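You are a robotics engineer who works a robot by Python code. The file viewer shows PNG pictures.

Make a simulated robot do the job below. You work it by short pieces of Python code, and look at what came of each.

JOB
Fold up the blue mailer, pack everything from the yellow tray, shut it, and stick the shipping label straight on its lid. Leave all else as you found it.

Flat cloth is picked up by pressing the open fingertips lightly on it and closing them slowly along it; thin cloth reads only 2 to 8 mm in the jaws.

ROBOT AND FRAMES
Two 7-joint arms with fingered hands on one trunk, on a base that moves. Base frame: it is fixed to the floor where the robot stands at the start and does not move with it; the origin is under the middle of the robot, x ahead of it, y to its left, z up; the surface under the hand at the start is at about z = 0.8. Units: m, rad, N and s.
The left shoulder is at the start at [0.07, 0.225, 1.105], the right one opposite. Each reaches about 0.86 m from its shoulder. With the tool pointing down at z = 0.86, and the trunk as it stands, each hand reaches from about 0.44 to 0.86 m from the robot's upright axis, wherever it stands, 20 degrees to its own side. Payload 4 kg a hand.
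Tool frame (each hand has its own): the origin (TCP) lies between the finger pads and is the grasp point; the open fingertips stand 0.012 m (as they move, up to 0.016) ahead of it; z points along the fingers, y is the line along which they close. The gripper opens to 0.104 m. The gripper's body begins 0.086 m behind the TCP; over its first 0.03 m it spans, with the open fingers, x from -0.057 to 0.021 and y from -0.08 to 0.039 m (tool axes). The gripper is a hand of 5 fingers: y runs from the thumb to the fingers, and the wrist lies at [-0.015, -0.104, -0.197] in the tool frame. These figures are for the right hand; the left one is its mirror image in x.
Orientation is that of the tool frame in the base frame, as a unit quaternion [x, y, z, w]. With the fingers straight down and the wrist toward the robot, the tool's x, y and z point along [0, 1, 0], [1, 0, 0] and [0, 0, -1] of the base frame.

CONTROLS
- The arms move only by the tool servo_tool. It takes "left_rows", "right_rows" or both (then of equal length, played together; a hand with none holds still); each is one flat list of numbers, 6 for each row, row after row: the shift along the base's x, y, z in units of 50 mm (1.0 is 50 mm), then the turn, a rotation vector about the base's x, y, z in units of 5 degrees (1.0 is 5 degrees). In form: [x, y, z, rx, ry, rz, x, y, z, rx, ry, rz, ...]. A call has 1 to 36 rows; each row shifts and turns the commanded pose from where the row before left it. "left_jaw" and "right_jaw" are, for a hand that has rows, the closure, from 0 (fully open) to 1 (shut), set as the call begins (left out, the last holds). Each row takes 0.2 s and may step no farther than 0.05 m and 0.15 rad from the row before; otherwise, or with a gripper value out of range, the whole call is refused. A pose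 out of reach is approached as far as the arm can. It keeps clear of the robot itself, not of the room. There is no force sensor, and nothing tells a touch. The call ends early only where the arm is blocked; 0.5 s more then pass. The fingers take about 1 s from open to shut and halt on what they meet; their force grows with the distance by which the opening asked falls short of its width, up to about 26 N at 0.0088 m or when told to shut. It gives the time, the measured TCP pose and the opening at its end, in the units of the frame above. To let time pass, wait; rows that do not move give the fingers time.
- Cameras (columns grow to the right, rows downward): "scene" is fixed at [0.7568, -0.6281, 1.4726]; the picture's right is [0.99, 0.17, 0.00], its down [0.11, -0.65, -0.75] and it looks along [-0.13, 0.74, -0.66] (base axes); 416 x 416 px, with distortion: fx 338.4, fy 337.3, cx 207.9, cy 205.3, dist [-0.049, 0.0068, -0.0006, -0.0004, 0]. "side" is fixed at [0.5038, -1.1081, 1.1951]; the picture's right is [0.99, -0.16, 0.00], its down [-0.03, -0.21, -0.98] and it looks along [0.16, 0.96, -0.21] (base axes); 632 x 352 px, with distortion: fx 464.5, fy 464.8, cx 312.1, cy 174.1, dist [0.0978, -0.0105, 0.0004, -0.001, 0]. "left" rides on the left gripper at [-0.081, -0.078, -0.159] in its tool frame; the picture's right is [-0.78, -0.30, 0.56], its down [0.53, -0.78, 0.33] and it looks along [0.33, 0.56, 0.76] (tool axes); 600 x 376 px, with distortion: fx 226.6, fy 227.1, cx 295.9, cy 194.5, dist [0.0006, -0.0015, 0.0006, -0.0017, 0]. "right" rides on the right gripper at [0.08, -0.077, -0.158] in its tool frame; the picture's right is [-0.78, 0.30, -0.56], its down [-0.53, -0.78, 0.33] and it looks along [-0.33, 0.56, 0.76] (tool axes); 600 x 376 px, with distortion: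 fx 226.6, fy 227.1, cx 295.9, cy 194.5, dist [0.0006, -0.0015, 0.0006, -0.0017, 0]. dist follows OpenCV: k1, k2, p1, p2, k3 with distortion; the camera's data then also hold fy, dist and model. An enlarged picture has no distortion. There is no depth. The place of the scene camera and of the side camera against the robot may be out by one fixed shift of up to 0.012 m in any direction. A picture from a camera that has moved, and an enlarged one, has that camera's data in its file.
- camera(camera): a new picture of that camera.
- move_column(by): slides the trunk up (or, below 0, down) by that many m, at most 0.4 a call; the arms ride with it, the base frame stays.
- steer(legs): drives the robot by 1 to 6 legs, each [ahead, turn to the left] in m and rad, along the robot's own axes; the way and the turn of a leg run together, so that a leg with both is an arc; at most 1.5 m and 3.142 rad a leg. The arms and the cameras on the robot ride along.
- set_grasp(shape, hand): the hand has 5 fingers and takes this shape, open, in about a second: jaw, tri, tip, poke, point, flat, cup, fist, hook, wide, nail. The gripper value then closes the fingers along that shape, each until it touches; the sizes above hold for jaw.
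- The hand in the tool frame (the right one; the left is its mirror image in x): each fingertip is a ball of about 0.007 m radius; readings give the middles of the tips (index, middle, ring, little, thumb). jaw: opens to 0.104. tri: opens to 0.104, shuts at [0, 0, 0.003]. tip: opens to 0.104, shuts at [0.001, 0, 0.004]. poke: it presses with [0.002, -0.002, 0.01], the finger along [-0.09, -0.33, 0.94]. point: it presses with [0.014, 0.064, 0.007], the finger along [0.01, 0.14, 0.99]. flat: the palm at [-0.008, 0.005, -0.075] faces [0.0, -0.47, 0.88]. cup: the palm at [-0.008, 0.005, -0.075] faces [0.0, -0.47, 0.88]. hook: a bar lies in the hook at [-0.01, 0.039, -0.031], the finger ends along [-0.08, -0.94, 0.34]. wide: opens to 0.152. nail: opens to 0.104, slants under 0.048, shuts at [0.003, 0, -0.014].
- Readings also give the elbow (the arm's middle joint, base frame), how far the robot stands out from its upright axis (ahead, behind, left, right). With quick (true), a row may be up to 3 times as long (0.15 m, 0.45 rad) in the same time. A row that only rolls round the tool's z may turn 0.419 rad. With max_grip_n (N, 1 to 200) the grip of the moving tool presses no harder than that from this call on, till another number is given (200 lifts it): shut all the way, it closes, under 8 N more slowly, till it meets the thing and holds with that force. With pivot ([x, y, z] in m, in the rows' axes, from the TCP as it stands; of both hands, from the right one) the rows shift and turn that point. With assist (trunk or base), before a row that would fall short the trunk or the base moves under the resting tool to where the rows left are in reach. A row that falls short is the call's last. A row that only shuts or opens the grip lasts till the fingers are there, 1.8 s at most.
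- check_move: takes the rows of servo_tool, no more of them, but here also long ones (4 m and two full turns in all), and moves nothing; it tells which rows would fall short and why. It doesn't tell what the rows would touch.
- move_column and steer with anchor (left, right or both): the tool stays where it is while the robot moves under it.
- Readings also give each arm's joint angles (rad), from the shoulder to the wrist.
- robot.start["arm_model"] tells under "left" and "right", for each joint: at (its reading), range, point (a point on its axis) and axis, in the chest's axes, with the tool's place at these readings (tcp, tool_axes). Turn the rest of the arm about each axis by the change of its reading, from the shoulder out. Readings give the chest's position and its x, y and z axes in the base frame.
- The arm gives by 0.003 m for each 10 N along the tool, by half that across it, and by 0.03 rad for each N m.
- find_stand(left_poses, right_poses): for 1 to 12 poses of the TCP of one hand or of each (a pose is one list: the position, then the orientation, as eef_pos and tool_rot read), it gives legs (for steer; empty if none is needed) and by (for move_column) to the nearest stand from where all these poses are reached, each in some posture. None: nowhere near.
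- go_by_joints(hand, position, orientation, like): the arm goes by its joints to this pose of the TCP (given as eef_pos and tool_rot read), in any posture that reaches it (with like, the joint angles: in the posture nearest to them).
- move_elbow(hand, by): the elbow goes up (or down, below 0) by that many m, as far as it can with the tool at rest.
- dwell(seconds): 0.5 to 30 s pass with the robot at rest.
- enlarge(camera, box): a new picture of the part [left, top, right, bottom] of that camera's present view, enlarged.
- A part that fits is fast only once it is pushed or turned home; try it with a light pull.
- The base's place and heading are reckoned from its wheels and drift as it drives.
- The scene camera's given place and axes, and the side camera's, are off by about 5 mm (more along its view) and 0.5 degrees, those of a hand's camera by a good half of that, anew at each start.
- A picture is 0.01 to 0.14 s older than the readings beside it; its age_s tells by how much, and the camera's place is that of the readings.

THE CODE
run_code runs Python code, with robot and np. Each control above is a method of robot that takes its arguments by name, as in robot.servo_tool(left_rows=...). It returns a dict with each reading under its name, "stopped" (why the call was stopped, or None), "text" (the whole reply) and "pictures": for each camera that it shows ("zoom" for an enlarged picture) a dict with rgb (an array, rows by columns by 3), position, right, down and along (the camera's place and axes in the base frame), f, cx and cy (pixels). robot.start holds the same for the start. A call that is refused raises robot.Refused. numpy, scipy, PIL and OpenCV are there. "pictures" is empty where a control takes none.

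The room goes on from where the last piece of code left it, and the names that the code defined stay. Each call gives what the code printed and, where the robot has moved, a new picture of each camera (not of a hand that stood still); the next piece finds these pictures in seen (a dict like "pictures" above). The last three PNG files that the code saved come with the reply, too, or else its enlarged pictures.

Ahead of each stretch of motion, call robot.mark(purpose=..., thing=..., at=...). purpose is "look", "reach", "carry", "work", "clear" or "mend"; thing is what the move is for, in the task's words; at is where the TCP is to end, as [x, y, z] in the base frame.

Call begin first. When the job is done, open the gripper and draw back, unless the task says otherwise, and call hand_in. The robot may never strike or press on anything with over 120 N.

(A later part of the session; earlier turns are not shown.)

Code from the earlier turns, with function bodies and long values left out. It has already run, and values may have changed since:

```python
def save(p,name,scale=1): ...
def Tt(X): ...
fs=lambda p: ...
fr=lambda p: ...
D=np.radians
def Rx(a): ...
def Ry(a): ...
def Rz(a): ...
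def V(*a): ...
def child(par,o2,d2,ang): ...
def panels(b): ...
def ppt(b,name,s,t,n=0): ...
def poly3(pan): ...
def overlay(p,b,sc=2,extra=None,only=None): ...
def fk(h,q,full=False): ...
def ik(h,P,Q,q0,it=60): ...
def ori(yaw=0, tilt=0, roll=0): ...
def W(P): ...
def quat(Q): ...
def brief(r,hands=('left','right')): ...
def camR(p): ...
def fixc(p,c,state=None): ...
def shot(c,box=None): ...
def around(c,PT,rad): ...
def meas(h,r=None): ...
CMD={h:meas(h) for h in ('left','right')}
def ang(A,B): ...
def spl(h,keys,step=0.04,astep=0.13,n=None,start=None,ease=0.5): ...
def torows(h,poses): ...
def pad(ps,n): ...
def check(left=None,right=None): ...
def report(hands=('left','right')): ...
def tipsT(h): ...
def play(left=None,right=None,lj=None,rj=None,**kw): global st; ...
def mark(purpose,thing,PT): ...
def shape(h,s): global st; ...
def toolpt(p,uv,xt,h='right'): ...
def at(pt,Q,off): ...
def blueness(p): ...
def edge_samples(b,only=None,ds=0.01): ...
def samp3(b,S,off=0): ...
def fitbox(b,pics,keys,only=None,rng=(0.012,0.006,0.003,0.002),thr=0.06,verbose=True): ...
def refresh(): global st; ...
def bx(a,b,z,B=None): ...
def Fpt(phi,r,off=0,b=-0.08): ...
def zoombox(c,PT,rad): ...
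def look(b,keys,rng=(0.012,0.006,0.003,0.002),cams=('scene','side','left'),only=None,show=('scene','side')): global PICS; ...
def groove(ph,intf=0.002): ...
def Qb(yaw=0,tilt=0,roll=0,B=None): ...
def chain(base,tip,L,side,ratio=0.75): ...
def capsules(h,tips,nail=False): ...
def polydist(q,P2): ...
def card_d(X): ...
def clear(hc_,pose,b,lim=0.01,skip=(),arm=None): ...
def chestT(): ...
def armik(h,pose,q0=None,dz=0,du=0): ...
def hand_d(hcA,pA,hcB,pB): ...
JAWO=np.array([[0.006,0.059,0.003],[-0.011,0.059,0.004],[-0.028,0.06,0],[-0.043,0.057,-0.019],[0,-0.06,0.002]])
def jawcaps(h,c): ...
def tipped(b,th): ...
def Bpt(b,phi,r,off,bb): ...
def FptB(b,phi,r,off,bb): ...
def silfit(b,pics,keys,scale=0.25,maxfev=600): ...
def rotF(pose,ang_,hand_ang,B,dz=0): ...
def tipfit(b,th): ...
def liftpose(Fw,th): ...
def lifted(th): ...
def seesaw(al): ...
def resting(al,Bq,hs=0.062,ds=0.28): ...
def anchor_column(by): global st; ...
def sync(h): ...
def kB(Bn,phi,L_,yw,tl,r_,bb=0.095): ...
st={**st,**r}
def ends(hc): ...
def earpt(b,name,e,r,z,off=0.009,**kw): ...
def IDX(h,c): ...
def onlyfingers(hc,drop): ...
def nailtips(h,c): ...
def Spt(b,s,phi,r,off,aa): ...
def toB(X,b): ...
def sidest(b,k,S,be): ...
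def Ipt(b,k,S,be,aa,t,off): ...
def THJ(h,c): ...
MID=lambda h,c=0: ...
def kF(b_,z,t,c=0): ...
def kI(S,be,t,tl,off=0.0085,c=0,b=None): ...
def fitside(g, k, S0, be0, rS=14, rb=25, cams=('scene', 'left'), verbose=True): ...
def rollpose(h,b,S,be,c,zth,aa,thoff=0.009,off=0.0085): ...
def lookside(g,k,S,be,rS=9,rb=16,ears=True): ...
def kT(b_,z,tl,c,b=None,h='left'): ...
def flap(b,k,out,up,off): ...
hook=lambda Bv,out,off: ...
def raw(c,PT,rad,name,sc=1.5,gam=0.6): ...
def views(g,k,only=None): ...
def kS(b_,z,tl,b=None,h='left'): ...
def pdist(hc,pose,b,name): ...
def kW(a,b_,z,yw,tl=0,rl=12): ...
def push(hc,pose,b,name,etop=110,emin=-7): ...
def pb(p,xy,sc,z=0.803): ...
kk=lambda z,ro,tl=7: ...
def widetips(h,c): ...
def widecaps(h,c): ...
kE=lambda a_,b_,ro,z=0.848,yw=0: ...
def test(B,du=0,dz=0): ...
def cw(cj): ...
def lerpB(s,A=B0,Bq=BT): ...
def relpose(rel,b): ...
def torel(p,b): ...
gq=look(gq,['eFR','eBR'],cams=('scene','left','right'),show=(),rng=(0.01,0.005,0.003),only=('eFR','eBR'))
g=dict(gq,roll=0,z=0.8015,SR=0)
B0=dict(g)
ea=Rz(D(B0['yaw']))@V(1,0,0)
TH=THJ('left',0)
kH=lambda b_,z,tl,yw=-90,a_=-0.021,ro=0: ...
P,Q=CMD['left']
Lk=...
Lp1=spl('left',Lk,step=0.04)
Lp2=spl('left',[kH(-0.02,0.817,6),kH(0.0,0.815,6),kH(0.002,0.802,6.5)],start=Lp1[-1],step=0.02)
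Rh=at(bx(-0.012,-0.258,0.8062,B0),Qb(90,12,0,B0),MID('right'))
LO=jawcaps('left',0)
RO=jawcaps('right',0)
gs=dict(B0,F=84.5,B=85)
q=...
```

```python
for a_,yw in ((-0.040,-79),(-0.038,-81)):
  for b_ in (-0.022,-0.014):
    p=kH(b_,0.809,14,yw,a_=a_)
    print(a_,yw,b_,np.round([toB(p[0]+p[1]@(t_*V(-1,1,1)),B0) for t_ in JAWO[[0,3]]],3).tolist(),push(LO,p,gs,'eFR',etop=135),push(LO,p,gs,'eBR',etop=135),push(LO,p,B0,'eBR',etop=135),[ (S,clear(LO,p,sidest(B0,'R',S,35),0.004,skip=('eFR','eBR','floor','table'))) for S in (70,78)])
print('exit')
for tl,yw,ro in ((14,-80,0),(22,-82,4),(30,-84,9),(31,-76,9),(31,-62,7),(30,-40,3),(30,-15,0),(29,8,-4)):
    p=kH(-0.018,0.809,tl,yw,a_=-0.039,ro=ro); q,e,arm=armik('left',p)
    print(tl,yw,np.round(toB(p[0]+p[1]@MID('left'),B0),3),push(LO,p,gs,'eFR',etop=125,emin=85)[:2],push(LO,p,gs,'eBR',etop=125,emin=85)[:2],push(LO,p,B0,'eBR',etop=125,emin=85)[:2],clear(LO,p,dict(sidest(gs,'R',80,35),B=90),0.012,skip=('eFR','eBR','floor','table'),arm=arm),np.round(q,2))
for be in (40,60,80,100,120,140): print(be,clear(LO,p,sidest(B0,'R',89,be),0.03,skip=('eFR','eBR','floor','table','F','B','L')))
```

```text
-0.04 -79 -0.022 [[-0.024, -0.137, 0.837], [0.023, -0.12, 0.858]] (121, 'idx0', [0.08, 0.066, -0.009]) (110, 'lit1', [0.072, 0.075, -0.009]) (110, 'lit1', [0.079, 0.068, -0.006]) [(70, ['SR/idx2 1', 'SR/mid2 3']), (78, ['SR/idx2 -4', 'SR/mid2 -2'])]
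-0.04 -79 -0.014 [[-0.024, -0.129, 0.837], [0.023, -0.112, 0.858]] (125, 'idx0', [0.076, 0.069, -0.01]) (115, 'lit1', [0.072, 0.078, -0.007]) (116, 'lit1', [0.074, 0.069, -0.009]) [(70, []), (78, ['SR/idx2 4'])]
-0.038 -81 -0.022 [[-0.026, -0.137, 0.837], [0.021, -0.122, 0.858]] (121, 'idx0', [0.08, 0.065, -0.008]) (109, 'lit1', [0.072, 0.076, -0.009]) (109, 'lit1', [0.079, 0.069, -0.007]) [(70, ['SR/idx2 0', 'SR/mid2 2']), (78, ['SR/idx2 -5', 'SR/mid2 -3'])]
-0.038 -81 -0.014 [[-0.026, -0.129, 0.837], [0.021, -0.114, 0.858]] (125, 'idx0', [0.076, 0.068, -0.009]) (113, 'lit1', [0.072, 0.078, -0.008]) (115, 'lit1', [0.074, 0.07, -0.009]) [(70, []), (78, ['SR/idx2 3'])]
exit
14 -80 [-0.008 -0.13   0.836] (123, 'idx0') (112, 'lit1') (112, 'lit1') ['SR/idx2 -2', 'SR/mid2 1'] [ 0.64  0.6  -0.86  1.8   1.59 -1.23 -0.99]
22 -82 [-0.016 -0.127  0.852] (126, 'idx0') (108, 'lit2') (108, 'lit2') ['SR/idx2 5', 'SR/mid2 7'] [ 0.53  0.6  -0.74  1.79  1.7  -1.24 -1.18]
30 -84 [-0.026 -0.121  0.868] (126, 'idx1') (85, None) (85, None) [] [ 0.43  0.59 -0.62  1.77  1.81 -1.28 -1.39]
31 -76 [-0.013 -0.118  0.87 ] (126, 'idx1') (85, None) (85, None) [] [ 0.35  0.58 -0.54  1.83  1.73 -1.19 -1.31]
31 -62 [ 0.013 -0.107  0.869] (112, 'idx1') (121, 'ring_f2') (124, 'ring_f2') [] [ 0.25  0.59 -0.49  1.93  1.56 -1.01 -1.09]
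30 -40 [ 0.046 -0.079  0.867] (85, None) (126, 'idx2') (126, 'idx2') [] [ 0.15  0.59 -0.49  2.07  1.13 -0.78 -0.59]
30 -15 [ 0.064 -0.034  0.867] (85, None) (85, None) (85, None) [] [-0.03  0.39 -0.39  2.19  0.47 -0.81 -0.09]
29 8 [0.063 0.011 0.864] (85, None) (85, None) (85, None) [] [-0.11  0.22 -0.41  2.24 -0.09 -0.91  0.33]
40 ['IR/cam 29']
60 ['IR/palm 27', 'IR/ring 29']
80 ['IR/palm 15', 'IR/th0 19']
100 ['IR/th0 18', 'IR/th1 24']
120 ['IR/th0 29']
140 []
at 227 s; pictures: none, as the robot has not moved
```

```python
aT=-0.039
Lk=[(P+V(0,0,0.02)-0.008*ea,Qb(-90,4,24,B0)),kH(0.185,0.897,2,-88,ro=10,a_=-0.028),kH(0.12,0.907,2,-86,ro=2,a_=-0.03),kH(-0.02,0.89,8,-81,a_=aT),kH(-0.070,0.865,12,-80,a_=aT),kH(-0.076,0.83,14,-80,a_=aT),kH(-0.066,0.8155,14,-80,a_=aT)]
Lp1=spl('left',Lk,step=0.04)
Lp2=spl('left',[kH(-0.04,0.814,14,-80,a_=aT),kH(-0.019,0.813,14,-80,a_=aT)],start=Lp1[-1],step=0.02)+spl('left',[kH(-0.018,0.8025,14.5,-80,a_=aT)],start=kH(-0.019,0.813,14,-80,a_=aT),n=2)
q=None
for p in Lp1:
    q,e,arm=armik('left',p,q); print(np.round(toB(p[0],B0),3),clear(LO,p,B0,0.008,arm=arm),clear(LO,p,gs,0.004),hand_d(LO,p,RO,Rh))
if check(left=Lp1+Lp2,right=[Rh]):
    mark('work','right panel of the mailer: hold it down',Rh[0])
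    play(left=[CMD['left']]*2,right=spl('right',[Rh],n=2),lj=0.0)
    mark('reach','right ears of the mailer: hold them in',Lp2[-1][0])
    play(left=Lp1+Lp2)
    report(); print(np.round([toB(x,B0) for x in tipsT('left')],4))
    g=dict(B0,eFR=120,eBR=110,B=87)
    g=look(g,['u','v','yaw','F','B','L'],cams=('scene','side','left','right'),show=(),rng=(0.012,0.006,0.003,0.002),only=('F','B','L','T','dR','dL','SR','bR','IR','SL'))
    g=look(g,['eFR','eBR'],cams=('scene','left','right'),show=(),rng=(0.012,0.006,0.003),only=('eFR','eBR'))
    save(overlay(raw('scene',bx(0,-0.05,0.85,g),0.2,''),g,2.2),'a.png')
    save(overlay(raw('right',bx(0,-0.13,0.85,g),0.1,''),g,1.6,only=('eFR','eBR')),'b.png')
```

```text
[-0.021  0.129  0.843] [] [] mid1/mid1 307
[-0.023  0.128  0.871] [] [] mid1/mid1 309
[-0.025  0.126  0.897] [] [] mid1/mid1 313
[-0.028  0.109  0.907] [] [] mid1/mid0 299
[-0.026  0.063  0.911] [] [] mid1/mid0 256
[-0.027  0.024  0.91 ] [] [] idx2/mid0 220
[-0.028 -0.015  0.908] [] [] idx2/mid0 182
[-0.029 -0.053  0.904] [] [] idx2/mid0 146
[-0.03  -0.089  0.898] [] [] idx2/mid0 111
[-0.029 -0.124  0.884] [] [] idx2/mid0 75
[-0.029 -0.132  0.857] [] [] idx2/mid0 60
[-0.029 -0.123  0.832] ['floor/th2 5', 'eFR/idx0 -6', 'eFR/idx1 -5', 'eBR/lit2 2', 'eBR/ring_f1 3', 'table/th2 8'] ['eFR/idx0 -6', 'eFR/idx1 -5', 'eBR/lit2 -1', 'eBR/lit1 -1'] idx2/mid1 62
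check(17 rows): every row is in reach
t 231.5 stopped None chest z 1.1619
  left T [0.4966 0.0364 0.8256] err mm [-1.  -1.2  6.1] rot deg [ 0.6 -0.3 -0.2] gap 0.1039 q [0.534, 0.51, -0.702, 1.803, 1.489, -1.367, -0.991] elb [0.32 0.38 0.91]
    tips tool [[-0.0063, 0.0599, 0.0014], [0.0092, 0.0587, 0.0042], [0.0284, 0.06, 0.0002], [0.043, 0.0579, -0.0204], [0.0, -0.0592, 0.0021]]
  right T [ 0.4122 -0.1877  0.801 ] err mm [0.6 0.7 3.2] rot deg [ 0.8 -0.4 -0.2] gap 0.1032 q [0.007, 1.337, -0.654, 2.267, 1.471, -0.473, -0.67] elb [ 0.17 -0.54  1.08]
    tips tool [[0.0054, 0.0572, 0.0036], [-0.011, 0.0584, 0.0045], [-0.0277, 0.0592, 0.0004], [-0.0433, 0.0565, -0.019], [0.0001, -0.059, 0.0012]]
[[-0.0257 -0.135   0.8385]
 [-0.0106 -0.1318  0.8356]
 [ 0.0084 -0.1288  0.8398]
 [ 0.0216 -0.1195  0.8593]
 [-0.0392 -0.0201  0.8094]]
{'u': 0.5509, 'v': 0.0976, 'yaw': -22.8, 'F': 85.9, 'B': 89.7, 'L': -1.0} n 514 med |r| mm 0.67
{'eFR': 120.6, 'eBR': 110.3} n 66 med |r| mm 0.96
at 232 s; pictures: scene, right, left, side, a.png, b.png
```

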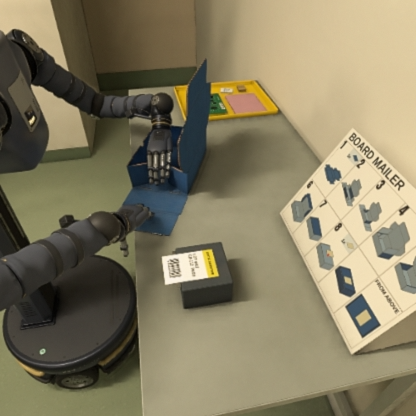

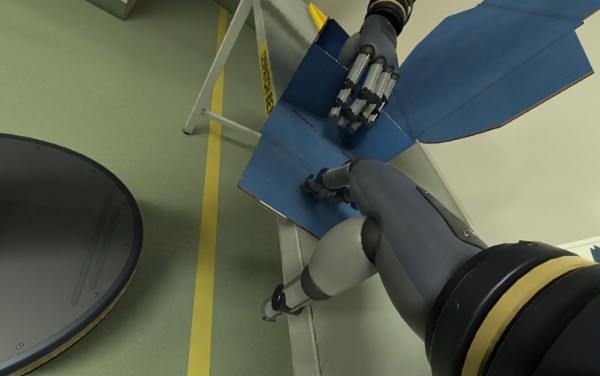

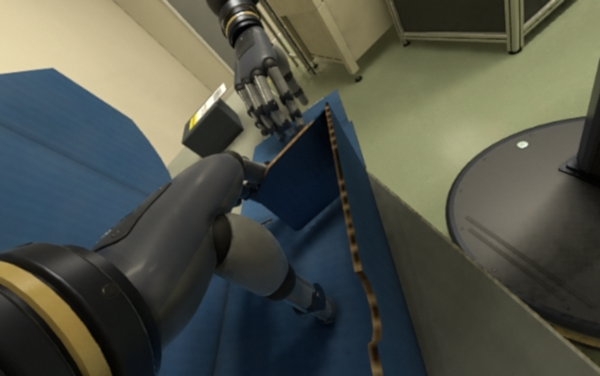

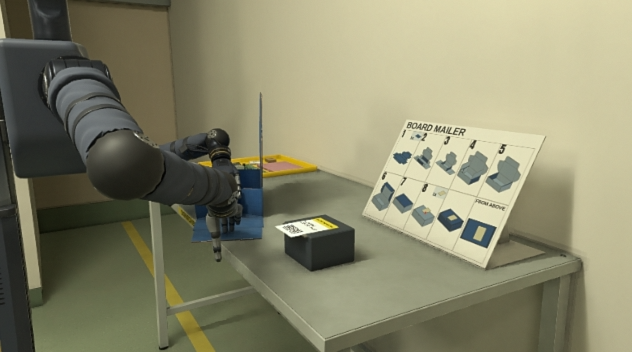

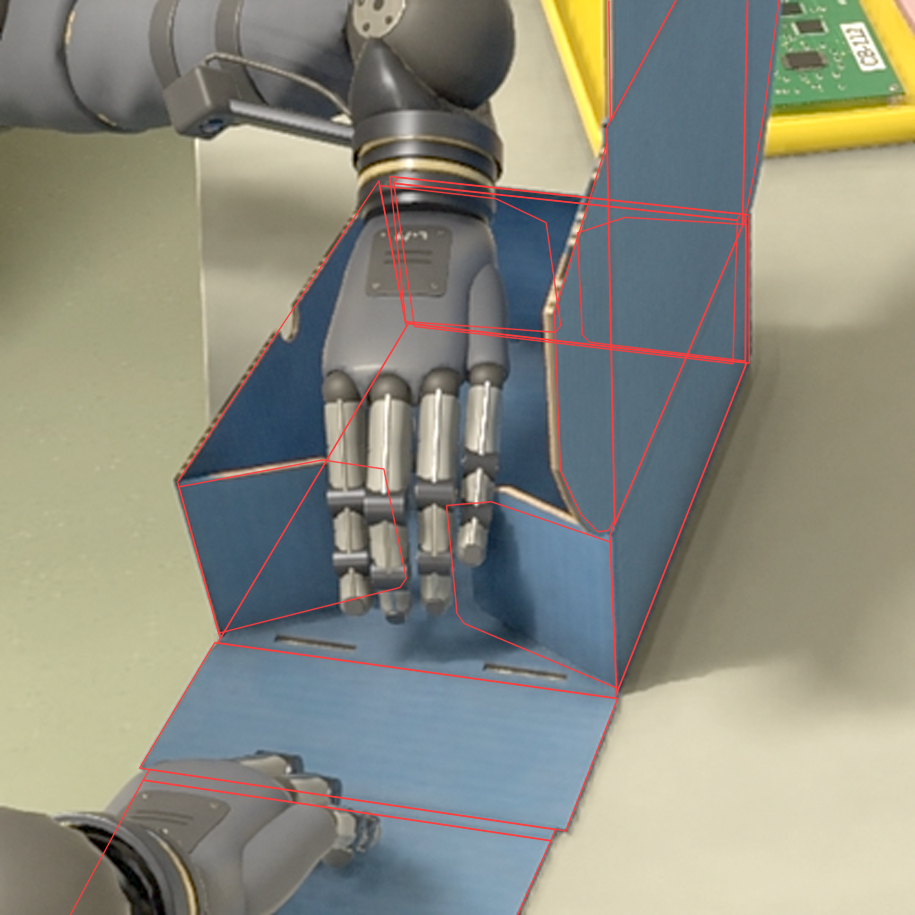

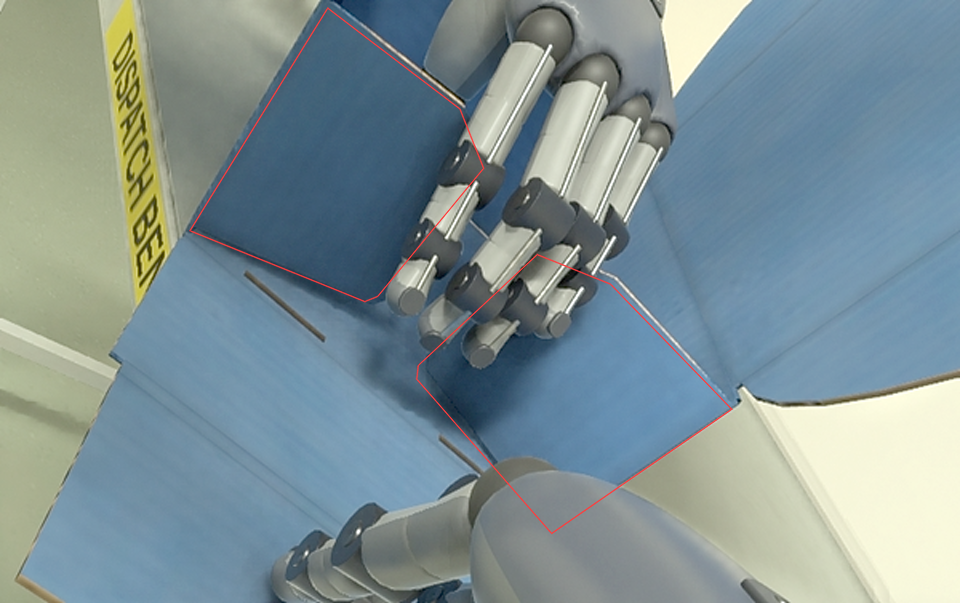

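```python
B0=dict(g); ea=Rz(D(B0['yaw']))@V(1,0,0); eb=Rz(D(B0['yaw']))@V(0,1,0)
cl=0.3; RJ=jawcaps('right',cl); MR=MID('right',cl); aR=-0.053
kR=lambda b_,z,tl,a_=None: at(bx(aR if a_ is None else a_,b_,z,B0),Qb(90,tl,0,B0),MR)
kRI=lambda S,be,t,tl,off=0.0085,a_=None: at(Ipt(B0,'R',S,be,aR if a_ is None else a_,t,off),Qb(90,tl,0,B0),MR)
LC=capsules('left',st['left_fingertips']); LP=meas('left')
for b_ in (-0.32,-0.312,-0.306,-0.302,-0.298):
    p=kR(b_,0.785,62); print(b_,pdist(RJ,p,B0,'IR'),clear(RJ,p,B0,0.012,skip=('IR',)))
prm=((2,8,0.079,62,0.017),(4,18,0.077,62,0.015),(6,30,0.075,62,0.012),(8,39,0.070,62,0.0095),(9,40,0.045,62,0.0095),(11,39,0.016,62,0.0095),(25,34,0.014,62,0.0085),(45,30,0.014,64,0.0085),(60,30,0.016,66,0.0085))
q=None
for a in prm:
    p=kRI(*a); b=sidest(B0,'R',a[0],a[1]); q,e,arm=armik('right',p,q)
    print(a,np.round(toB(p[0]+p[1]@MR,B0),3),clear(RJ,p,b,0.008,arm=arm),clear(LC,LP,b,0.01,skip=('eFR','eBR','floor','table')),np.round(q,2),round(e,4))
```

```text
-0.32 (np.float64(0.012947518986383496), np.str_('mid2'), (np.float64(-0.05324506145179723), np.float64(0.1010432627640252), np.float64(-0.007085646289359259))) ['table/lit2 9']
-0.312 (np.float64(0.005645807380523631), np.str_('mid2'), (np.float64(-0.0532450614517972), np.float64(0.0930432627640252), np.float64(-0.007085646289359259))) ['table/lit2 6', 'table/lit1 11']
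-0.306 (np.float64(0.0003890116763052916), np.str_('mid2'), (np.float64(-0.05336759217769586), np.float64(0.08936489414603788), np.float64(-0.002378469434038965))) ['table/lit2 3', 'table/lit1 9']
-0.302 (np.float64(-0.0033526341286839964), np.str_('mid2'), (np.float64(-0.053367592177695884), np.float64(0.08536489414603789), np.float64(-0.002378469434038965))) ['table/lit2 2', 'table/lit1 7']
-0.298 (np.float64(-0.006055368689375531), np.str_('mid2'), (np.float64(-0.05336759217769584), np.float64(0.08136489414603788), np.float64(-0.002378469434038965))) ['table/lit2 0', 'table/lit1 6']
(2, 8, 0.079, 62, 0.017) [-0.053 -0.304  0.802] ['IR/mid2 0', 'IR/mid1 1', 'table/lit2 8'] [] [-0.51  0.23  0.31  1.7   2.12 -1.5  -1.88] 0.0
(4, 18, 0.077, 62, 0.015) [-0.053 -0.3    0.824] ['IR/mid2 0', 'IR/mid1 2'] [] [-0.52  0.21  0.34  1.79  2.1  -1.49 -1.81] 0.0
(6, 30, 0.075, 62, 0.012) [-0.053 -0.29   0.847] ['IR/mid2 -1', 'IR/ring_f2 2'] [] [-0.54  0.2   0.34  1.88  2.09 -1.45 -1.74] 0.0
(8, 39, 0.07, 62, 0.0095) [-0.053 -0.277  0.861] ['IR/mid2 -2', 'IR/mid1 0'] [] [-0.54  0.19  0.32  1.94  2.07 -1.41 -1.7 ] 0.0
(9, 40, 0.045, 62, 0.0095) [-0.053 -0.258  0.845] ['IR/mid1 -5', 'IR/mid2 -4'] [] [-0.51  0.18  0.26  1.9   2.05 -1.38 -1.74] 0.0
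(11, 39, 0.016, 62, 0.0095) [-0.053 -0.239  0.827] ['IR/mid1 -5', 'IR/mid2 -4'] [] [-0.48  0.17  0.19  1.84  2.02 -1.35 -1.8 ] 0.0
(25, 34, 0.014, 62, 0.0085) [-0.053 -0.229  0.849] ['bR/mid2 8', 'IR/mid1 -3', 'IR/mid2 -2'] [] [-0.49  0.18  0.18  1.92  2.01 -1.3  -1.73] 0.0
(45, 30, 0.014, 64, 0.0085) [-0.053 -0.208  0.878] ['bR/mid2 8', 'IR/mid2 -0', 'IR/idx2 1'] [] [-0.48  0.17  0.13  1.99  2.   -1.24 -1.68] 0.0
(60, 30, 0.016, 66, 0.0085) [-0.053 -0.185  0.896] ['IR/mid2 0', 'IR/idx2 1'] ['SR/idx2 8', 'SR/mid2 9'] [-0.45  0.16  0.07  2.02  1.99 -1.17 -1.66] 0.0
at 232 s; pictures: none, as the robot has not moved
```

```python
aR=-0.056
R1=spl('right',[at(bx(-0.018,-0.27,0.826,B0),Qb(90,18,0,B0),MID('right')),at(bx(-0.04,-0.305,0.835,B0),Qb(90,34,0,B0),MID('right'))],step=0.03)
R2=spl('right',[kR(-0.332,0.812,50),kR(-0.324,0.790,61),kR(-0.309,0.788,62)],start=R1[-1],step=0.025)
prm=((2,8,0.079,62,0.017),(4,18,0.077,62,0.015),(6,30,0.075,62,0.012),(8,40,0.070,62,0.0095),(9,41,0.045,62,0.0095),(11,40,0.017,62,0.0095),(25,34,0.014,62,0.0085),(45,30,0.014,64,0.0085))
R3=spl('right',[kRI(*a) for a in prm],start=R2[-1],step=0.017,ease=0.2)
for p in R1: print(np.round(toB(p[0]+p[1]@MID('right'),B0),3),clear(RO,p,B0,0.008))
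for p in R2: print(np.round(toB(p[0]+p[1]@MR,B0),3),clear(RJ,p,B0,0.008),clear(RO,p,B0,0.003))
print(len(R1),len(R2),len(R3))
if check(right=R1+R2+R3):
    mark('reach','right side panel of the mailer',R2[-1][0]); play(right=R1); play(right=R2,rj=cw(cl),max_grip_n=14)
    mark('work','right side wall of the mailer: raise it',R3[-1][0]); play(right=R3)
    report(); print(np.round([toB(x,B0) for x in tipsT('right')],4))
    g=sidest(B0,'R',42,38)
    g=look(g,['u','v','yaw','F','B','L'],cams=('scene','side','left','right'),show=(),rng=(0.008,0.004,0.002),only=('F','B','L','T','dR','dL','SL'))
    g=fitside(g,'R',40,45,rS=18,rb=25,cams=('scene','left','right'))
    save(overlay(raw('scene',bx(0,-0.12,0.86,g),0.18,''),g,2.2,only=('SR','IR','bR')),'a.png')
    save(overlay(raw('right',bx(-0.03,-0.19,0.87,g),0.11,''),g,1.6,only=('SR','IR','bR')),'b.png')
```

```text
[-0.016 -0.268  0.824] []
[-0.026 -0.28   0.831] []
[-0.034 -0.293  0.835] []
[-0.04  -0.305  0.835] []
[-0.049 -0.324  0.823] [] []
[-0.055 -0.33   0.817] [] []
[-0.056 -0.332  0.805] [] []
[-0.056 -0.325  0.791] [] []
[-0.056 -0.309  0.788] ['IR/mid2 2', 'IR/ring_f2 4', 'table/lit2 7'] ['IR/mid2 -8', 'IR/idx2 -8']
4 5 12
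check(21 rows): every row is in reach
t 237.6 stopped None chest z 1.1629
  left T [0.4976 0.0373 0.8221] err mm [-0.1 -0.3  2.6] rot deg [ 0.6 -0.5 -0. ] gap 0.1019 q [0.529, 0.51, -0.7, 1.799, 1.489, -1.361, -1.002] elb [0.32 0.38 0.92]
    tips tool [[-0.0067, 0.0611, 0.0023], [0.0092, 0.0587, 0.0042], [0.0284, 0.06, 0.0002], [0.0425, 0.0482, -0.0148], [0.0011, -0.067, -0.0037]]
  right T [ 0.3996 -0.0893  0.8416] err mm [-0.4 -0.5  1.3] rot deg [ 0.6  0.3 -0.3] gap 0.0749 q [-0.494, 0.548, -0.14, 2.002, 2.381, -0.902, -1.957] elb [ 0.04 -0.39  0.9 ]
    tips tool [[0.007, 0.0441, 0.0038], [-0.0108, 0.0435, 0.0045], [-0.0276, 0.0443, -0.0005], [-0.0432, 0.0462, -0.0126], [-0.0011, -0.0459, 0.0033]]
[[-0.0738 -0.2084  0.8798]
 [-0.056  -0.2081  0.8788]
 [-0.0392 -0.2123  0.8816]
 [-0.0236 -0.2225  0.8884]
 [-0.0665 -0.2478  0.7988]]
{'u': 0.5552, 'v': 0.1073, 'yaw': -23.5, 'F': 85.6, 'B': 89.3, 'L': -0.7} n 381 med |r| mm 0.59
[(np.float64(0.0599), np.float64(41.5), np.float64(20.0)), (np.float64(0.0595), np.float64(40.0), np.float64(24.0)), (np.float64(0.0582), np.float64(41.5), np.float64(22.0))]
at 238 s; pictures: scene, right, left, side, a.png, b.png
```

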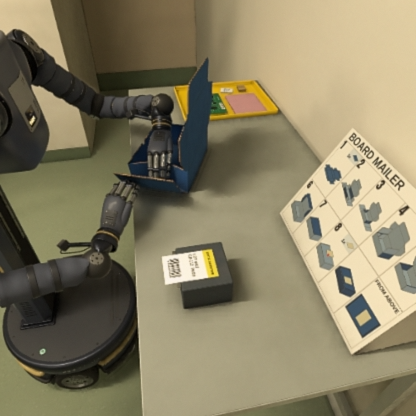

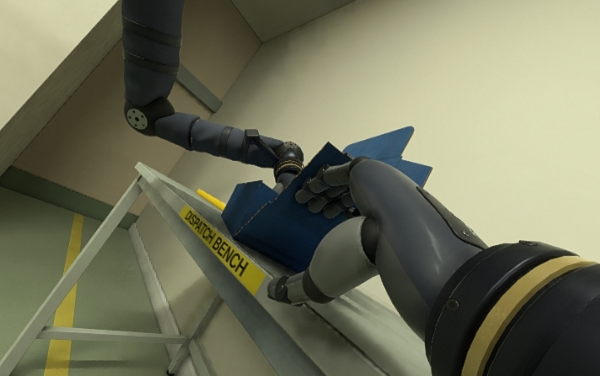

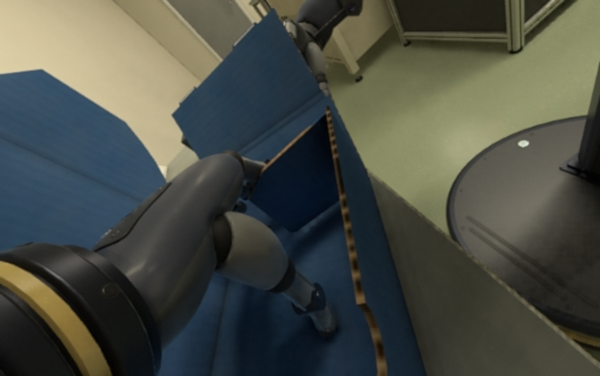

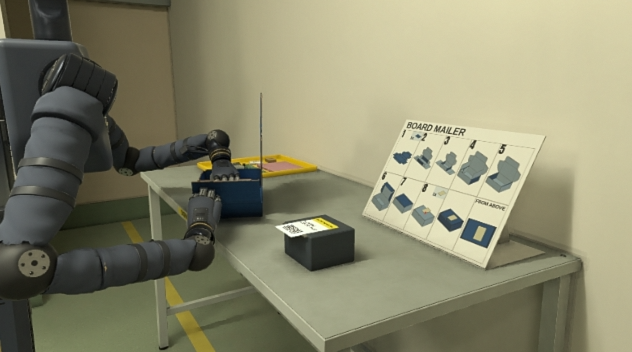

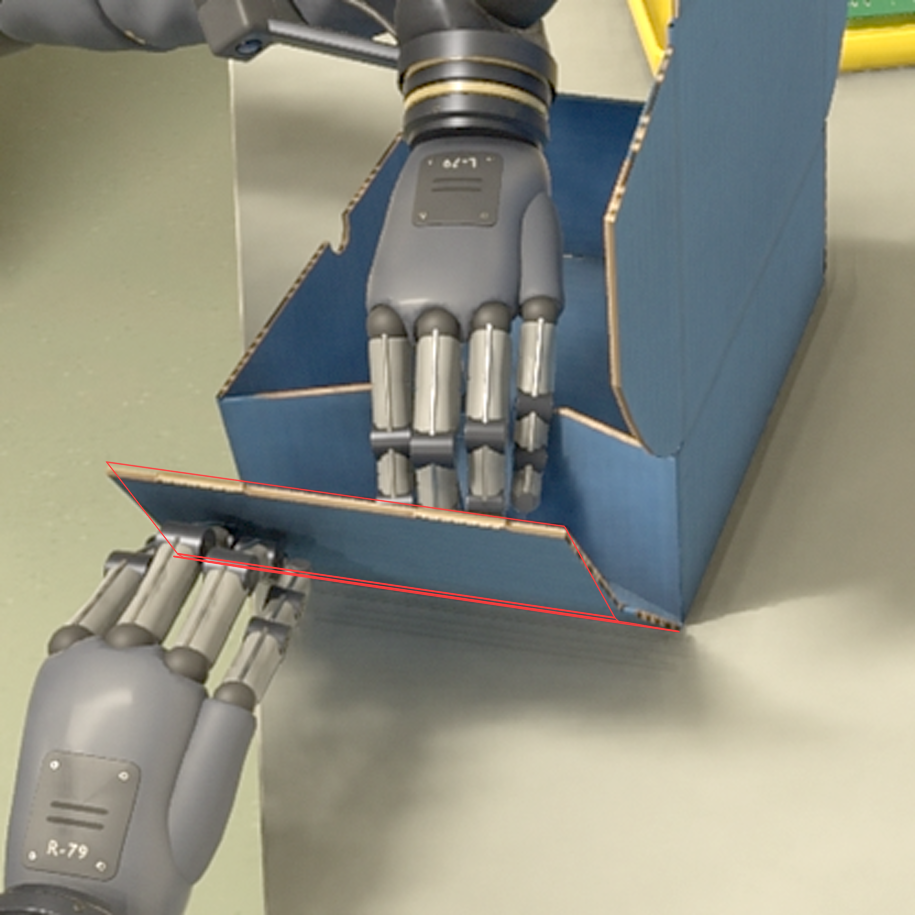

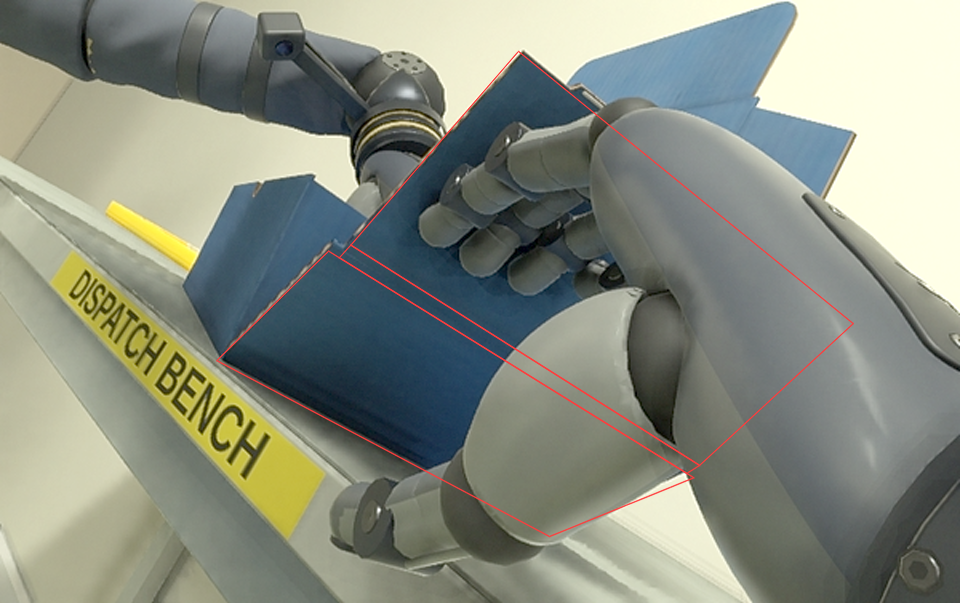

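```python
Xn=CMD['left'][0]+CMD['left'][1]@TH
B0=dict(g); ea=Rz(D(B0['yaw']))@V(1,0,0); eb=Rz(D(B0['yaw']))@V(0,1,0)
print(toB(Xn,B0),[np.round(toB(x,B0),4) for x in tipsT('left')])
(o,e1,e2,n),_=panels(B0)['IR']; x=tipsT('right')[1]; print('R tip t,off',(x-o)@e2,(x-o)@n,toB(x,B0))
aR=toB(CMD['right'][0]+CMD['right'][1]@MR,B0)[0]
kX=lambda tl,yw,ro,z=0.801: at(V(Xn[0],Xn[1],z),Qb(yw,tl,ro,B0),TH)
Le=[kX(16,-80,1),kX(19,-81,2),kX(23,-82,5),kX(27,-83,7),kX(31,-84,9)]
Le+=spl('left',[kX(32,-76,9),kX(32,-62,7),kX(31,-40,2),kX(30,-15,-5),kX(28,10,-12)],start=Le[-1],astep=0.14,ease=0.2)
Ss=[48,55,61,66,69]; Rr_=[kRI(S,22,0.017,65+0.15*(S-45)) for S in Ss]
q=None
for i,p in enumerate(Le):
    S=Ss[min(i,4)]; b=sidest(B0,'R',S,22); q,e,arm=armik('left',p,q); pr_=Rr_[min(i,4)]
    print(S,np.round(toB(p[0]+p[1]@MID('left'),B0),3),push(LO,p,b,'eFR',etop=125,emin=85)[:2],push(LO,p,b,'eBR',etop=125,emin=85)[:2],clear(LO,p,b,0.008,skip=('eFR','eBR','floor','table'),arm=arm),clear(RJ,pr_,b,0.006,skip=('IR',)) if i<5 else '',hand_d(LO,p,RJ,pr_))
for be in (60,80,100,120): print(be,clear(LO,p,sidest(B0,'R',89,be),0.03,skip=('eFR','eBR','floor','table','F','B','L')))
check(left=Le,right=Rr_)
```

```text
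[-0.03617785 -0.03025652  0.8025    ] [array([-0.0199, -0.1471,  0.8345]), array([-0.0047, -0.1422,  0.8321]), array([ 0.0142, -0.1388,  0.8364]), array([ 0.025 , -0.1213,  0.8483]), array([-0.0365, -0.0221,  0.8097])]
R tip t,off 0.02394670328899794 -0.008874180721134417 [-0.05342543 -0.21937156  0.87880437]
48 [-0.006 -0.142  0.832] (120, 'idx0') (108, 'lit1') ['SR/idx2 4', 'SR/mid2 6'] [] mid1/ring_f2 65
55 [-0.009 -0.141  0.838] (123, 'idx0') (105, 'lit1') ['SR/idx2 5', 'SR/mid2 7'] [] mid1/ring_f2 57
61 [-0.014 -0.139  0.846] (126, 'idx0') (102, 'lit2') ['SR/idx2 7'] [] mid1/ring_f2 49
66 [-0.019 -0.136  0.854] (126, 'idx0') (99, 'lit2') [] [] mid1/ring_f2 43
69 [-0.024 -0.133  0.862] (126, 'idx1') (85, None) [] [] mid1/ring_f2 39
69 [-0.012 -0.13   0.863] (126, 'idx0') (99, 'ring_f2') []  mid1/ring_f2 44
69 [ 0.001 -0.125  0.863] (121, 'idx0') (106, 'ring_f2') []  mid1/ring_f2 52
69 [ 0.014 -0.119  0.863] (112, 'idx1') (117, 'ring_f2') []  idx1/ring_f2 59
69 [ 0.026 -0.111  0.863] (85, None) (126, 'ring_f2') []  idx1/ring_f2 68
69 [ 0.038 -0.101  0.862] (85, None) (126, 'mid2') ['F/ring 8']  idx0/ring_f2 78
69 [ 0.048 -0.09   0.861] (85, None) (126, 'mid1') ['F/ring 6']  idx0/ring_f2 87
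69 [ 0.056 -0.077  0.86 ] (85, None) (126, 'idx1') ['F/ring 3']  idx0/ring_f2 98
69 [ 0.063 -0.063  0.859] (85, None) (85, None) ['F/ring 2']  idx0/ring_f2 108
69 [ 0.067 -0.048  0.858] (85, None) (85, None) ['F/ring 2']  cam/idx2 115
69 [ 0.069 -0.033  0.857] (85, None) (85, None) ['F/ring 4']  cam/idx2 104
69 [ 0.069 -0.018  0.855] (85, None) (85, None) ['F/ring 6']  cam/idx2 93
69 [ 0.068 -0.004  0.854] (85, None) (85, None) ['F/palm 7', 'F/ring 7']  cam/idx2 84
69 [0.064 0.01  0.852] (85, None) (85, None) ['F/palm 3']  cam/idx2 76
60 []
80 ['IR/palm 14', 'IR/th0 22']
100 ['IR/th0 15', 'IR/th1 24']
120 ['IR/th0 22', 'IR/th1 24']
check(18 rows): every row is in reach
at 238 s; pictures: scene, side
```

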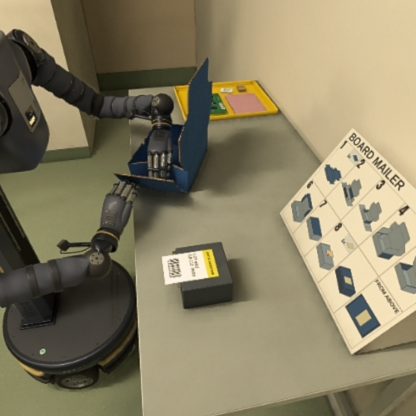

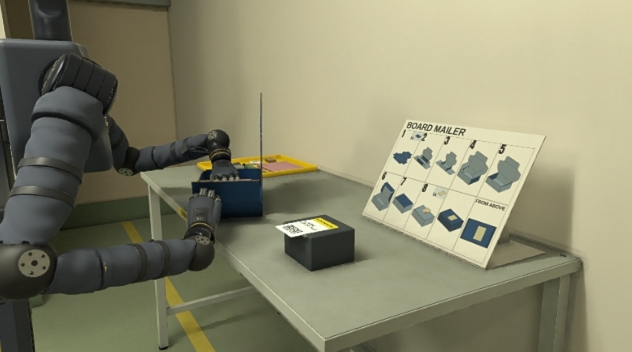

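```python
Le=[kX(16,-80,1),kX(20,-81,2),kX(25,-82,5),kX(30,-83,7),kX(34,-84,9)]
Le+=spl('left',[kX(35.5,-77,8),kX(34,-63,5),kX(28,-42,0),kX(26,-15,-5),kX(25,10,-10)],start=Le[-1],astep=0.14,ease=0.2)
Rr_=[kRI(S,21,0.023,65+0.15*(S-45)) for S in Ss]
q=None
for i,p in enumerate(Le):
    S=Ss[min(i,4)]; b=sidest(B0,'R',S,22); q,e,arm=armik('left',p,q); b.update(eBR=87,eFR=86)
    print(S,np.round(toB(p[0]+p[1]@MID('left'),B0),3),push(LO,p,b,'eFR',etop=125,emin=85)[:2],clear(LO,p,b,0.008,skip=('floor','table')+(('eFR','eBR') if i<4 else ('eFR',) if i<8 else ()),arm=arm))
if check(left=Le,right=Rr_):
    mark('work','right side wall of the mailer: raise it past the ears',Rr_[-1][0]); play(left=Le,right=Rr_)
    report(); print(np.round([toB(x,B0) for x in tipsT('left')],4))
    g=sidest(B0,'R',68,24); g.update(eFR=85,eBR=87)
    g=look(g,['u','v','yaw','F','B','L'],cams=('scene','side','left','right'),show=(),rng=(0.012,0.006,0.003,0.002),only=('F','B','L','T','dR','dL','SL'))
    g=fitside(g,'R',66,28,rS=12,rb=18,cams=('scene','left','right'))
    o_=('SR','IR','bR','eFR','eBR')
    save(overlay(raw('scene',bx(0,-0.08,0.86,g),0.18,''),g,2.2,only=o_),'a.png')
    save(overlay(raw('right',bx(-0.03,-0.16,0.88,g),0.10,''),g,1.6,only=o_),'b.png')
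    save(overlay(raw('left',bx(-0.03,-0.14,0.87,g),0.10,''),g,1.6,only=o_),'c.png')
```

```text
48 [-0.006 -0.142  0.832] (120, 'idx0') ['SR/idx2 4', 'SR/mid2 6']
55 [-0.009 -0.14   0.84 ] (123, 'idx0') ['SR/idx2 7']
61 [-0.014 -0.137  0.85 ] (126, 'idx0') []
66 [-0.02  -0.133  0.86 ] (126, 'idx0') []
69 [-0.025 -0.129  0.867] (126, 'idx1') []
69 [-0.013 -0.126  0.869] (126, 'idx1') ['F/fore 6', 'SL/fore 7', 'bL/fore 7', 'IL/fore 7']
69 [ 0.    -0.122  0.868] (117, 'idx1') ['eBR/mid2 5']
69 [ 0.014 -0.117  0.867] (111, 'idx1') ['eBR/idx2 4']
69 [ 0.027 -0.11   0.863] (85, None) ['eBR/idx2 7']
69 [ 0.039 -0.102  0.859] (85, None) []
69 [ 0.05  -0.093  0.855] (85, None) []
69 [ 0.059 -0.08   0.854] (85, None) []
69 [ 0.066 -0.066  0.852] (85, None) ['F/ring 7']
69 [ 0.071 -0.05   0.851] (85, None) ['F/ring 7', 'B/ring_f2 6']
69 [ 0.073 -0.036  0.85 ] (85, None) ['F/ring 6', 'B/ring_f2 6']
69 [ 0.073 -0.021  0.849] (85, None) ['F/ring 6']
69 [ 0.071 -0.006  0.848] (85, None) ['F/ring 7']
69 [0.068 0.008 0.847] (85, None) []
check(18 rows): every row is in reach
t 242.7 stopped None chest z 1.1624
  left T [0.5605 0.0884 0.8365] err mm [-2.6  2.4  8.7] rot deg [ 0.9  1.1 -0.2] gap 0.0987 q [-0.093, 0.161, -0.316, 2.225, 0.068, -1.019, 0.26] elb [0.14 0.27 0.84]
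    tips tool [[-0.0059, 0.0589, 0.0033], [0.0092, 0.0587, 0.0042], [0.0284, 0.06, 0.0002], [0.0429, 0.0569, -0.0191], [0.0027, -0.0613, -0.0004]]
  right T [ 0.4189 -0.043   0.8693] err mm [-0.4  0.8 -0.7] rot deg [ 0.8 -0.1 -0. ] gap 0.0737 q [-0.389, 0.464, -0.246, 2.021, 2.344, -0.822, -1.934] elb [ 0.06 -0.37  0.88]
    tips tool [[0.0072, 0.0432, 0.0037], [-0.0108, 0.0435, 0.0045], [-0.0276, 0.0443, -0.0005], [-0.0432, 0.0462, -0.0126], [-0.0011, -0.0459, 0.0033]]
[[ 0.0673 -0.0079  0.8578]
 [ 0.0649  0.0066  0.8545]
 [ 0.061   0.0259  0.8555]
 [ 0.0476  0.0408  0.8693]
 [-0.0428 -0.0263  0.8121]]
{'u': 0.5552, 'v': 0.1079, 'yaw': -23.4, 'F': 85.2, 'B': 89.3, 'L': -0.6} n 322 med |r| mm 0.82
[(np.float64(0.04), np.float64(72.0), np.float64(10.0)), (np.float64(0.0391), np.float64(72.0), np.float64(12.0)), (np.float64(0.0379), np.float64(72.0), np.float64(14.0))]
at 243 s; pictures: scene, right, left, side, a.png, b.png, c.png
```

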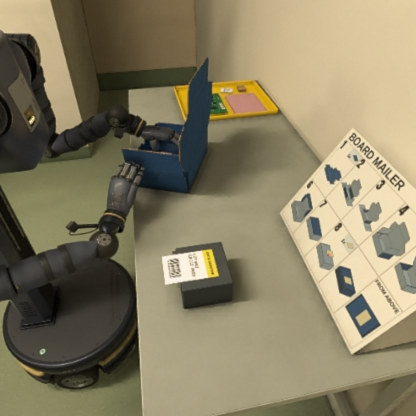

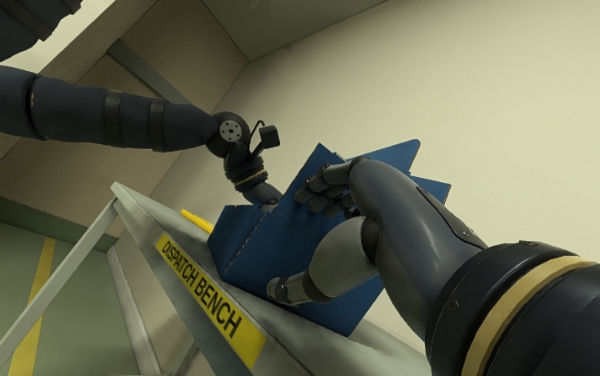

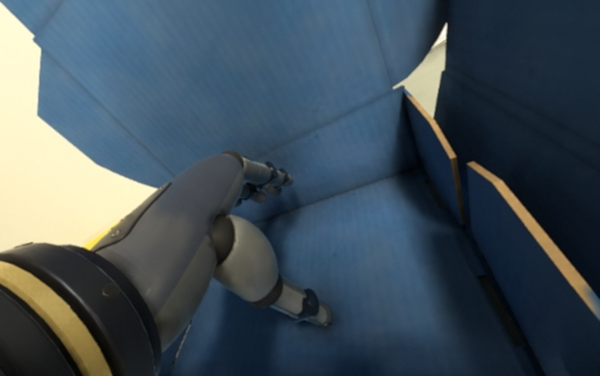

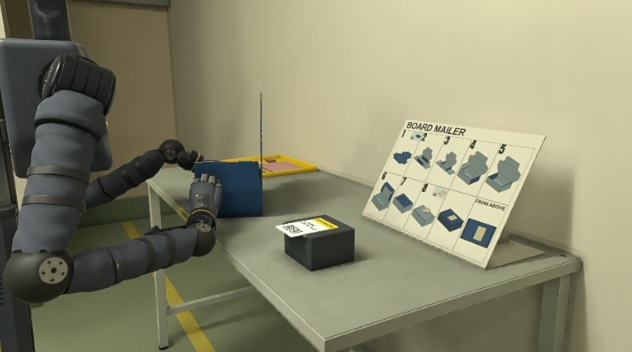

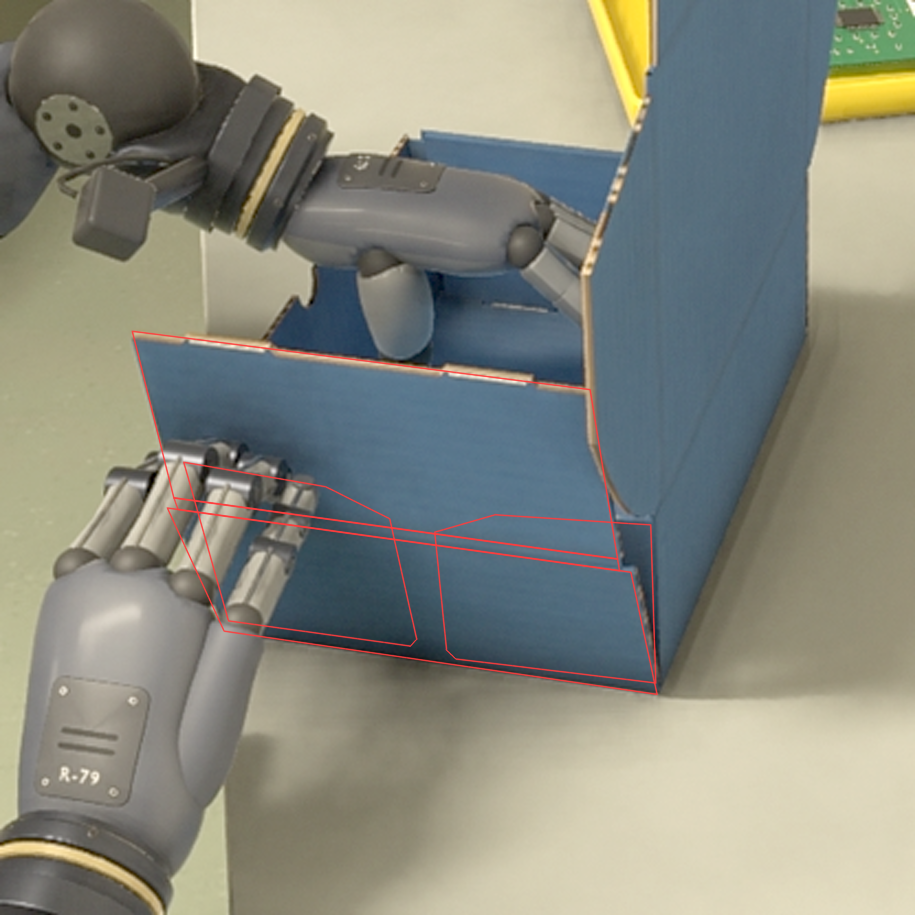

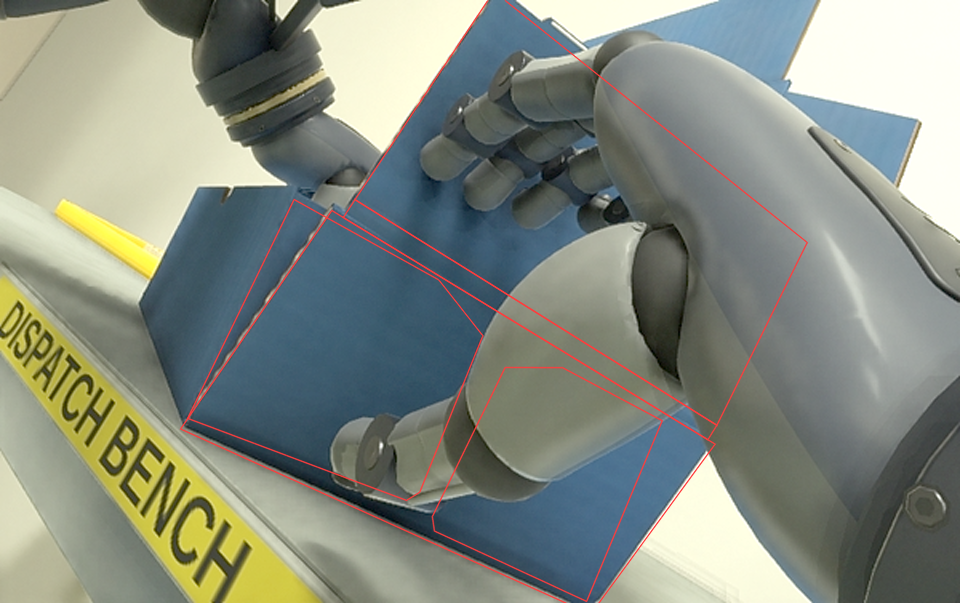

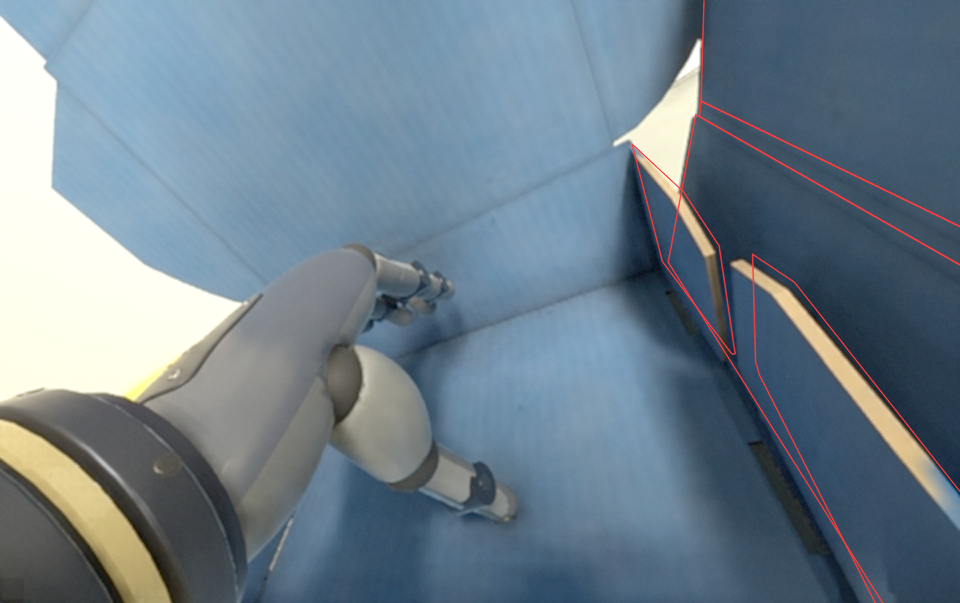

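```python
B0=dict(g); ea=Rz(D(B0['yaw']))@V(1,0,0); eb=Rz(D(B0['yaw']))@V(0,1,0)
(o,e1,e2,n),_=panels(B0)['IR']; x=tipsT('right')[1]; print('R tip t,off',(x-o)@e2,(x-o)@n,toB(x,B0))
LC=capsules('left',st['left_fingertips']); LP=meas('left')
ks=[kRI(77,14,0.036,73,a_=-0.042),kRI(82,20,0.054,77,a_=-0.024)]; sb=[(77,14),(82,20)]
aR=-0.008
for S,be,z in ((86,30,0.873),(88,44,0.873),(88.5,60,0.873)):
    p,t,tl=rollpose('right',B0,S,be,cl,z,aR); ks.append(p); sb.append((S,be)); print(be,round(t,4),round(tl,1))
q=None
for p,(S,be) in zip(ks,sb):
    q,e,arm=armik('right',p,q); print(np.round(toB(p[0]+p[1]@MR,B0),3),np.round(toB(p[0]+p[1]@THJ('right',cl),B0),3),clear(RJ,p,sidest(B0,'R',S,be),0.006,arm=arm),hand_d(LC,LP,RJ,p))
Rp=spl('right',ks,step=0.018,astep=0.1)
if check(right=Rp):
    mark('work','right inner wall of the mailer: roll it over',ks[-1][0]); play(right=Rp)
    report(); print(np.round([toB(x,B0) for x in tipsT('right')],4))
    g=sidest(B0,'R',88,60); g.update(eFR=89,eBR=90)
    g=look(g,['u','v','yaw','F','B','L'],cams=('scene','side','left','right'),show=(),rng=(0.008,0.004,0.002),only=('F','B','L','T','dR','dL','SL'))
    g=fitside(g,'R',87,58,rS=6,rb=18,cams=('scene','left','right'))
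    save(overlay(raw('scene',bx(0,-0.08,0.86,g),0.18,''),g,2.2,only=o_),'a.png')
    save(overlay(raw('right',bx(-0.05,-0.14,0.88,g),0.08,''),g,1.6,only=o_),'b.png')
    save(overlay(raw('left',bx(-0.03,-0.13,0.87,g),0.08,''),g,1.6,only=o_),'c.png')
```

```text
R tip t,off 0.02255710472178494 -0.009284002589418994 [-0.05407612 -0.17312059  0.90838956]
30 0.0663 70.6
44 0.0659 57.5
60 0.0665 44.2
[-0.042 -0.161  0.926] [-0.053 -0.188  0.842] ['IR/mid2 0', 'IR/idx2 1'] cam/idx2 65
[-0.024 -0.142  0.945] [-0.035 -0.163  0.86 ] ['IR/mid2 -0', 'IR/idx2 1'] cam/idx2 61
[-0.008 -0.117  0.955] [-0.019 -0.147  0.872] ['eFR/th2 1', 'SR/th2 0', 'bR/th2 6', 'IR/mid2 0', 'IR/idx2 1'] cam/idx1 67
[-0.008 -0.096  0.946] [-0.019 -0.145  0.873] ['eFR/th2 -1', 'SR/th2 0', 'bR/th2 6', 'IR/mid2 -0', 'IR/idx2 1'] palm/idx2 63
[-0.008 -0.08   0.933] [-0.019 -0.144  0.873] ['eFR/th2 -2', 'SR/th2 0', 'bR/th2 6', 'IR/mid2 0', 'IR/idx2 1'] palm/idx2 45
check(11 rows): every row is in reach
t 245.7 stopped None chest z 1.1625
  left T [0.5607 0.0878 0.836 ] err mm [-2.4  1.8  8.2] rot deg [ 0.5  1.1 -0.1] gap 0.0945 q [-0.096, 0.157, -0.316, 2.227, 0.065, -1.018, 0.264] elb [0.14 0.27 0.83]
    tips tool [[-0.0059, 0.0589, 0.0033], [0.0092, 0.0587, 0.0042], [0.0284, 0.06, 0.0002], [0.0429, 0.0569, -0.0191], [-0.0002, -0.0573, 0.0015]]
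  right T [0.4921 0.01   0.9072] err mm [-0.3 -0.7  1.8] rot deg [ 1.  -0.2 -0.4] gap 0.0738 q [1.044, 0.939, -1.682, 2.19, 2.093, 0.211, -1.059] elb [ 0.33 -0.48  1.05]
    tips tool [[0.0055, 0.0431, 0.0043], [-0.0107, 0.0465, 0.0045], [-0.0276, 0.0443, -0.0005], [-0.0432, 0.0462, -0.0126], [-0.0004, -0.044, 0.0033]]
[[-0.0241 -0.0814  0.9348]
 [-0.0079 -0.079   0.937 ]
 [ 0.0089 -0.0842  0.9389]
 [ 0.0245 -0.0916  0.9487]
 [-0.019  -0.1436  0.8737]]
{'u': 0.5548, 'v': 0.1075, 'yaw': -23.4, 'F': 85.6, 'B': 88.9, 'L': -0.0} n 310 med |r| mm 0.69
[(np.float64(0.0402), np.float64(93.0), np.float64(50.0)), (np.float64(0.0374), np.float64(93.0), np.float64(52.0)), (np.float64(0.0372), np.float64(91.5), np.float64(54.0))]
at 248 s; pictures: scene, right, left, side, a.png, b.png, c.png
```

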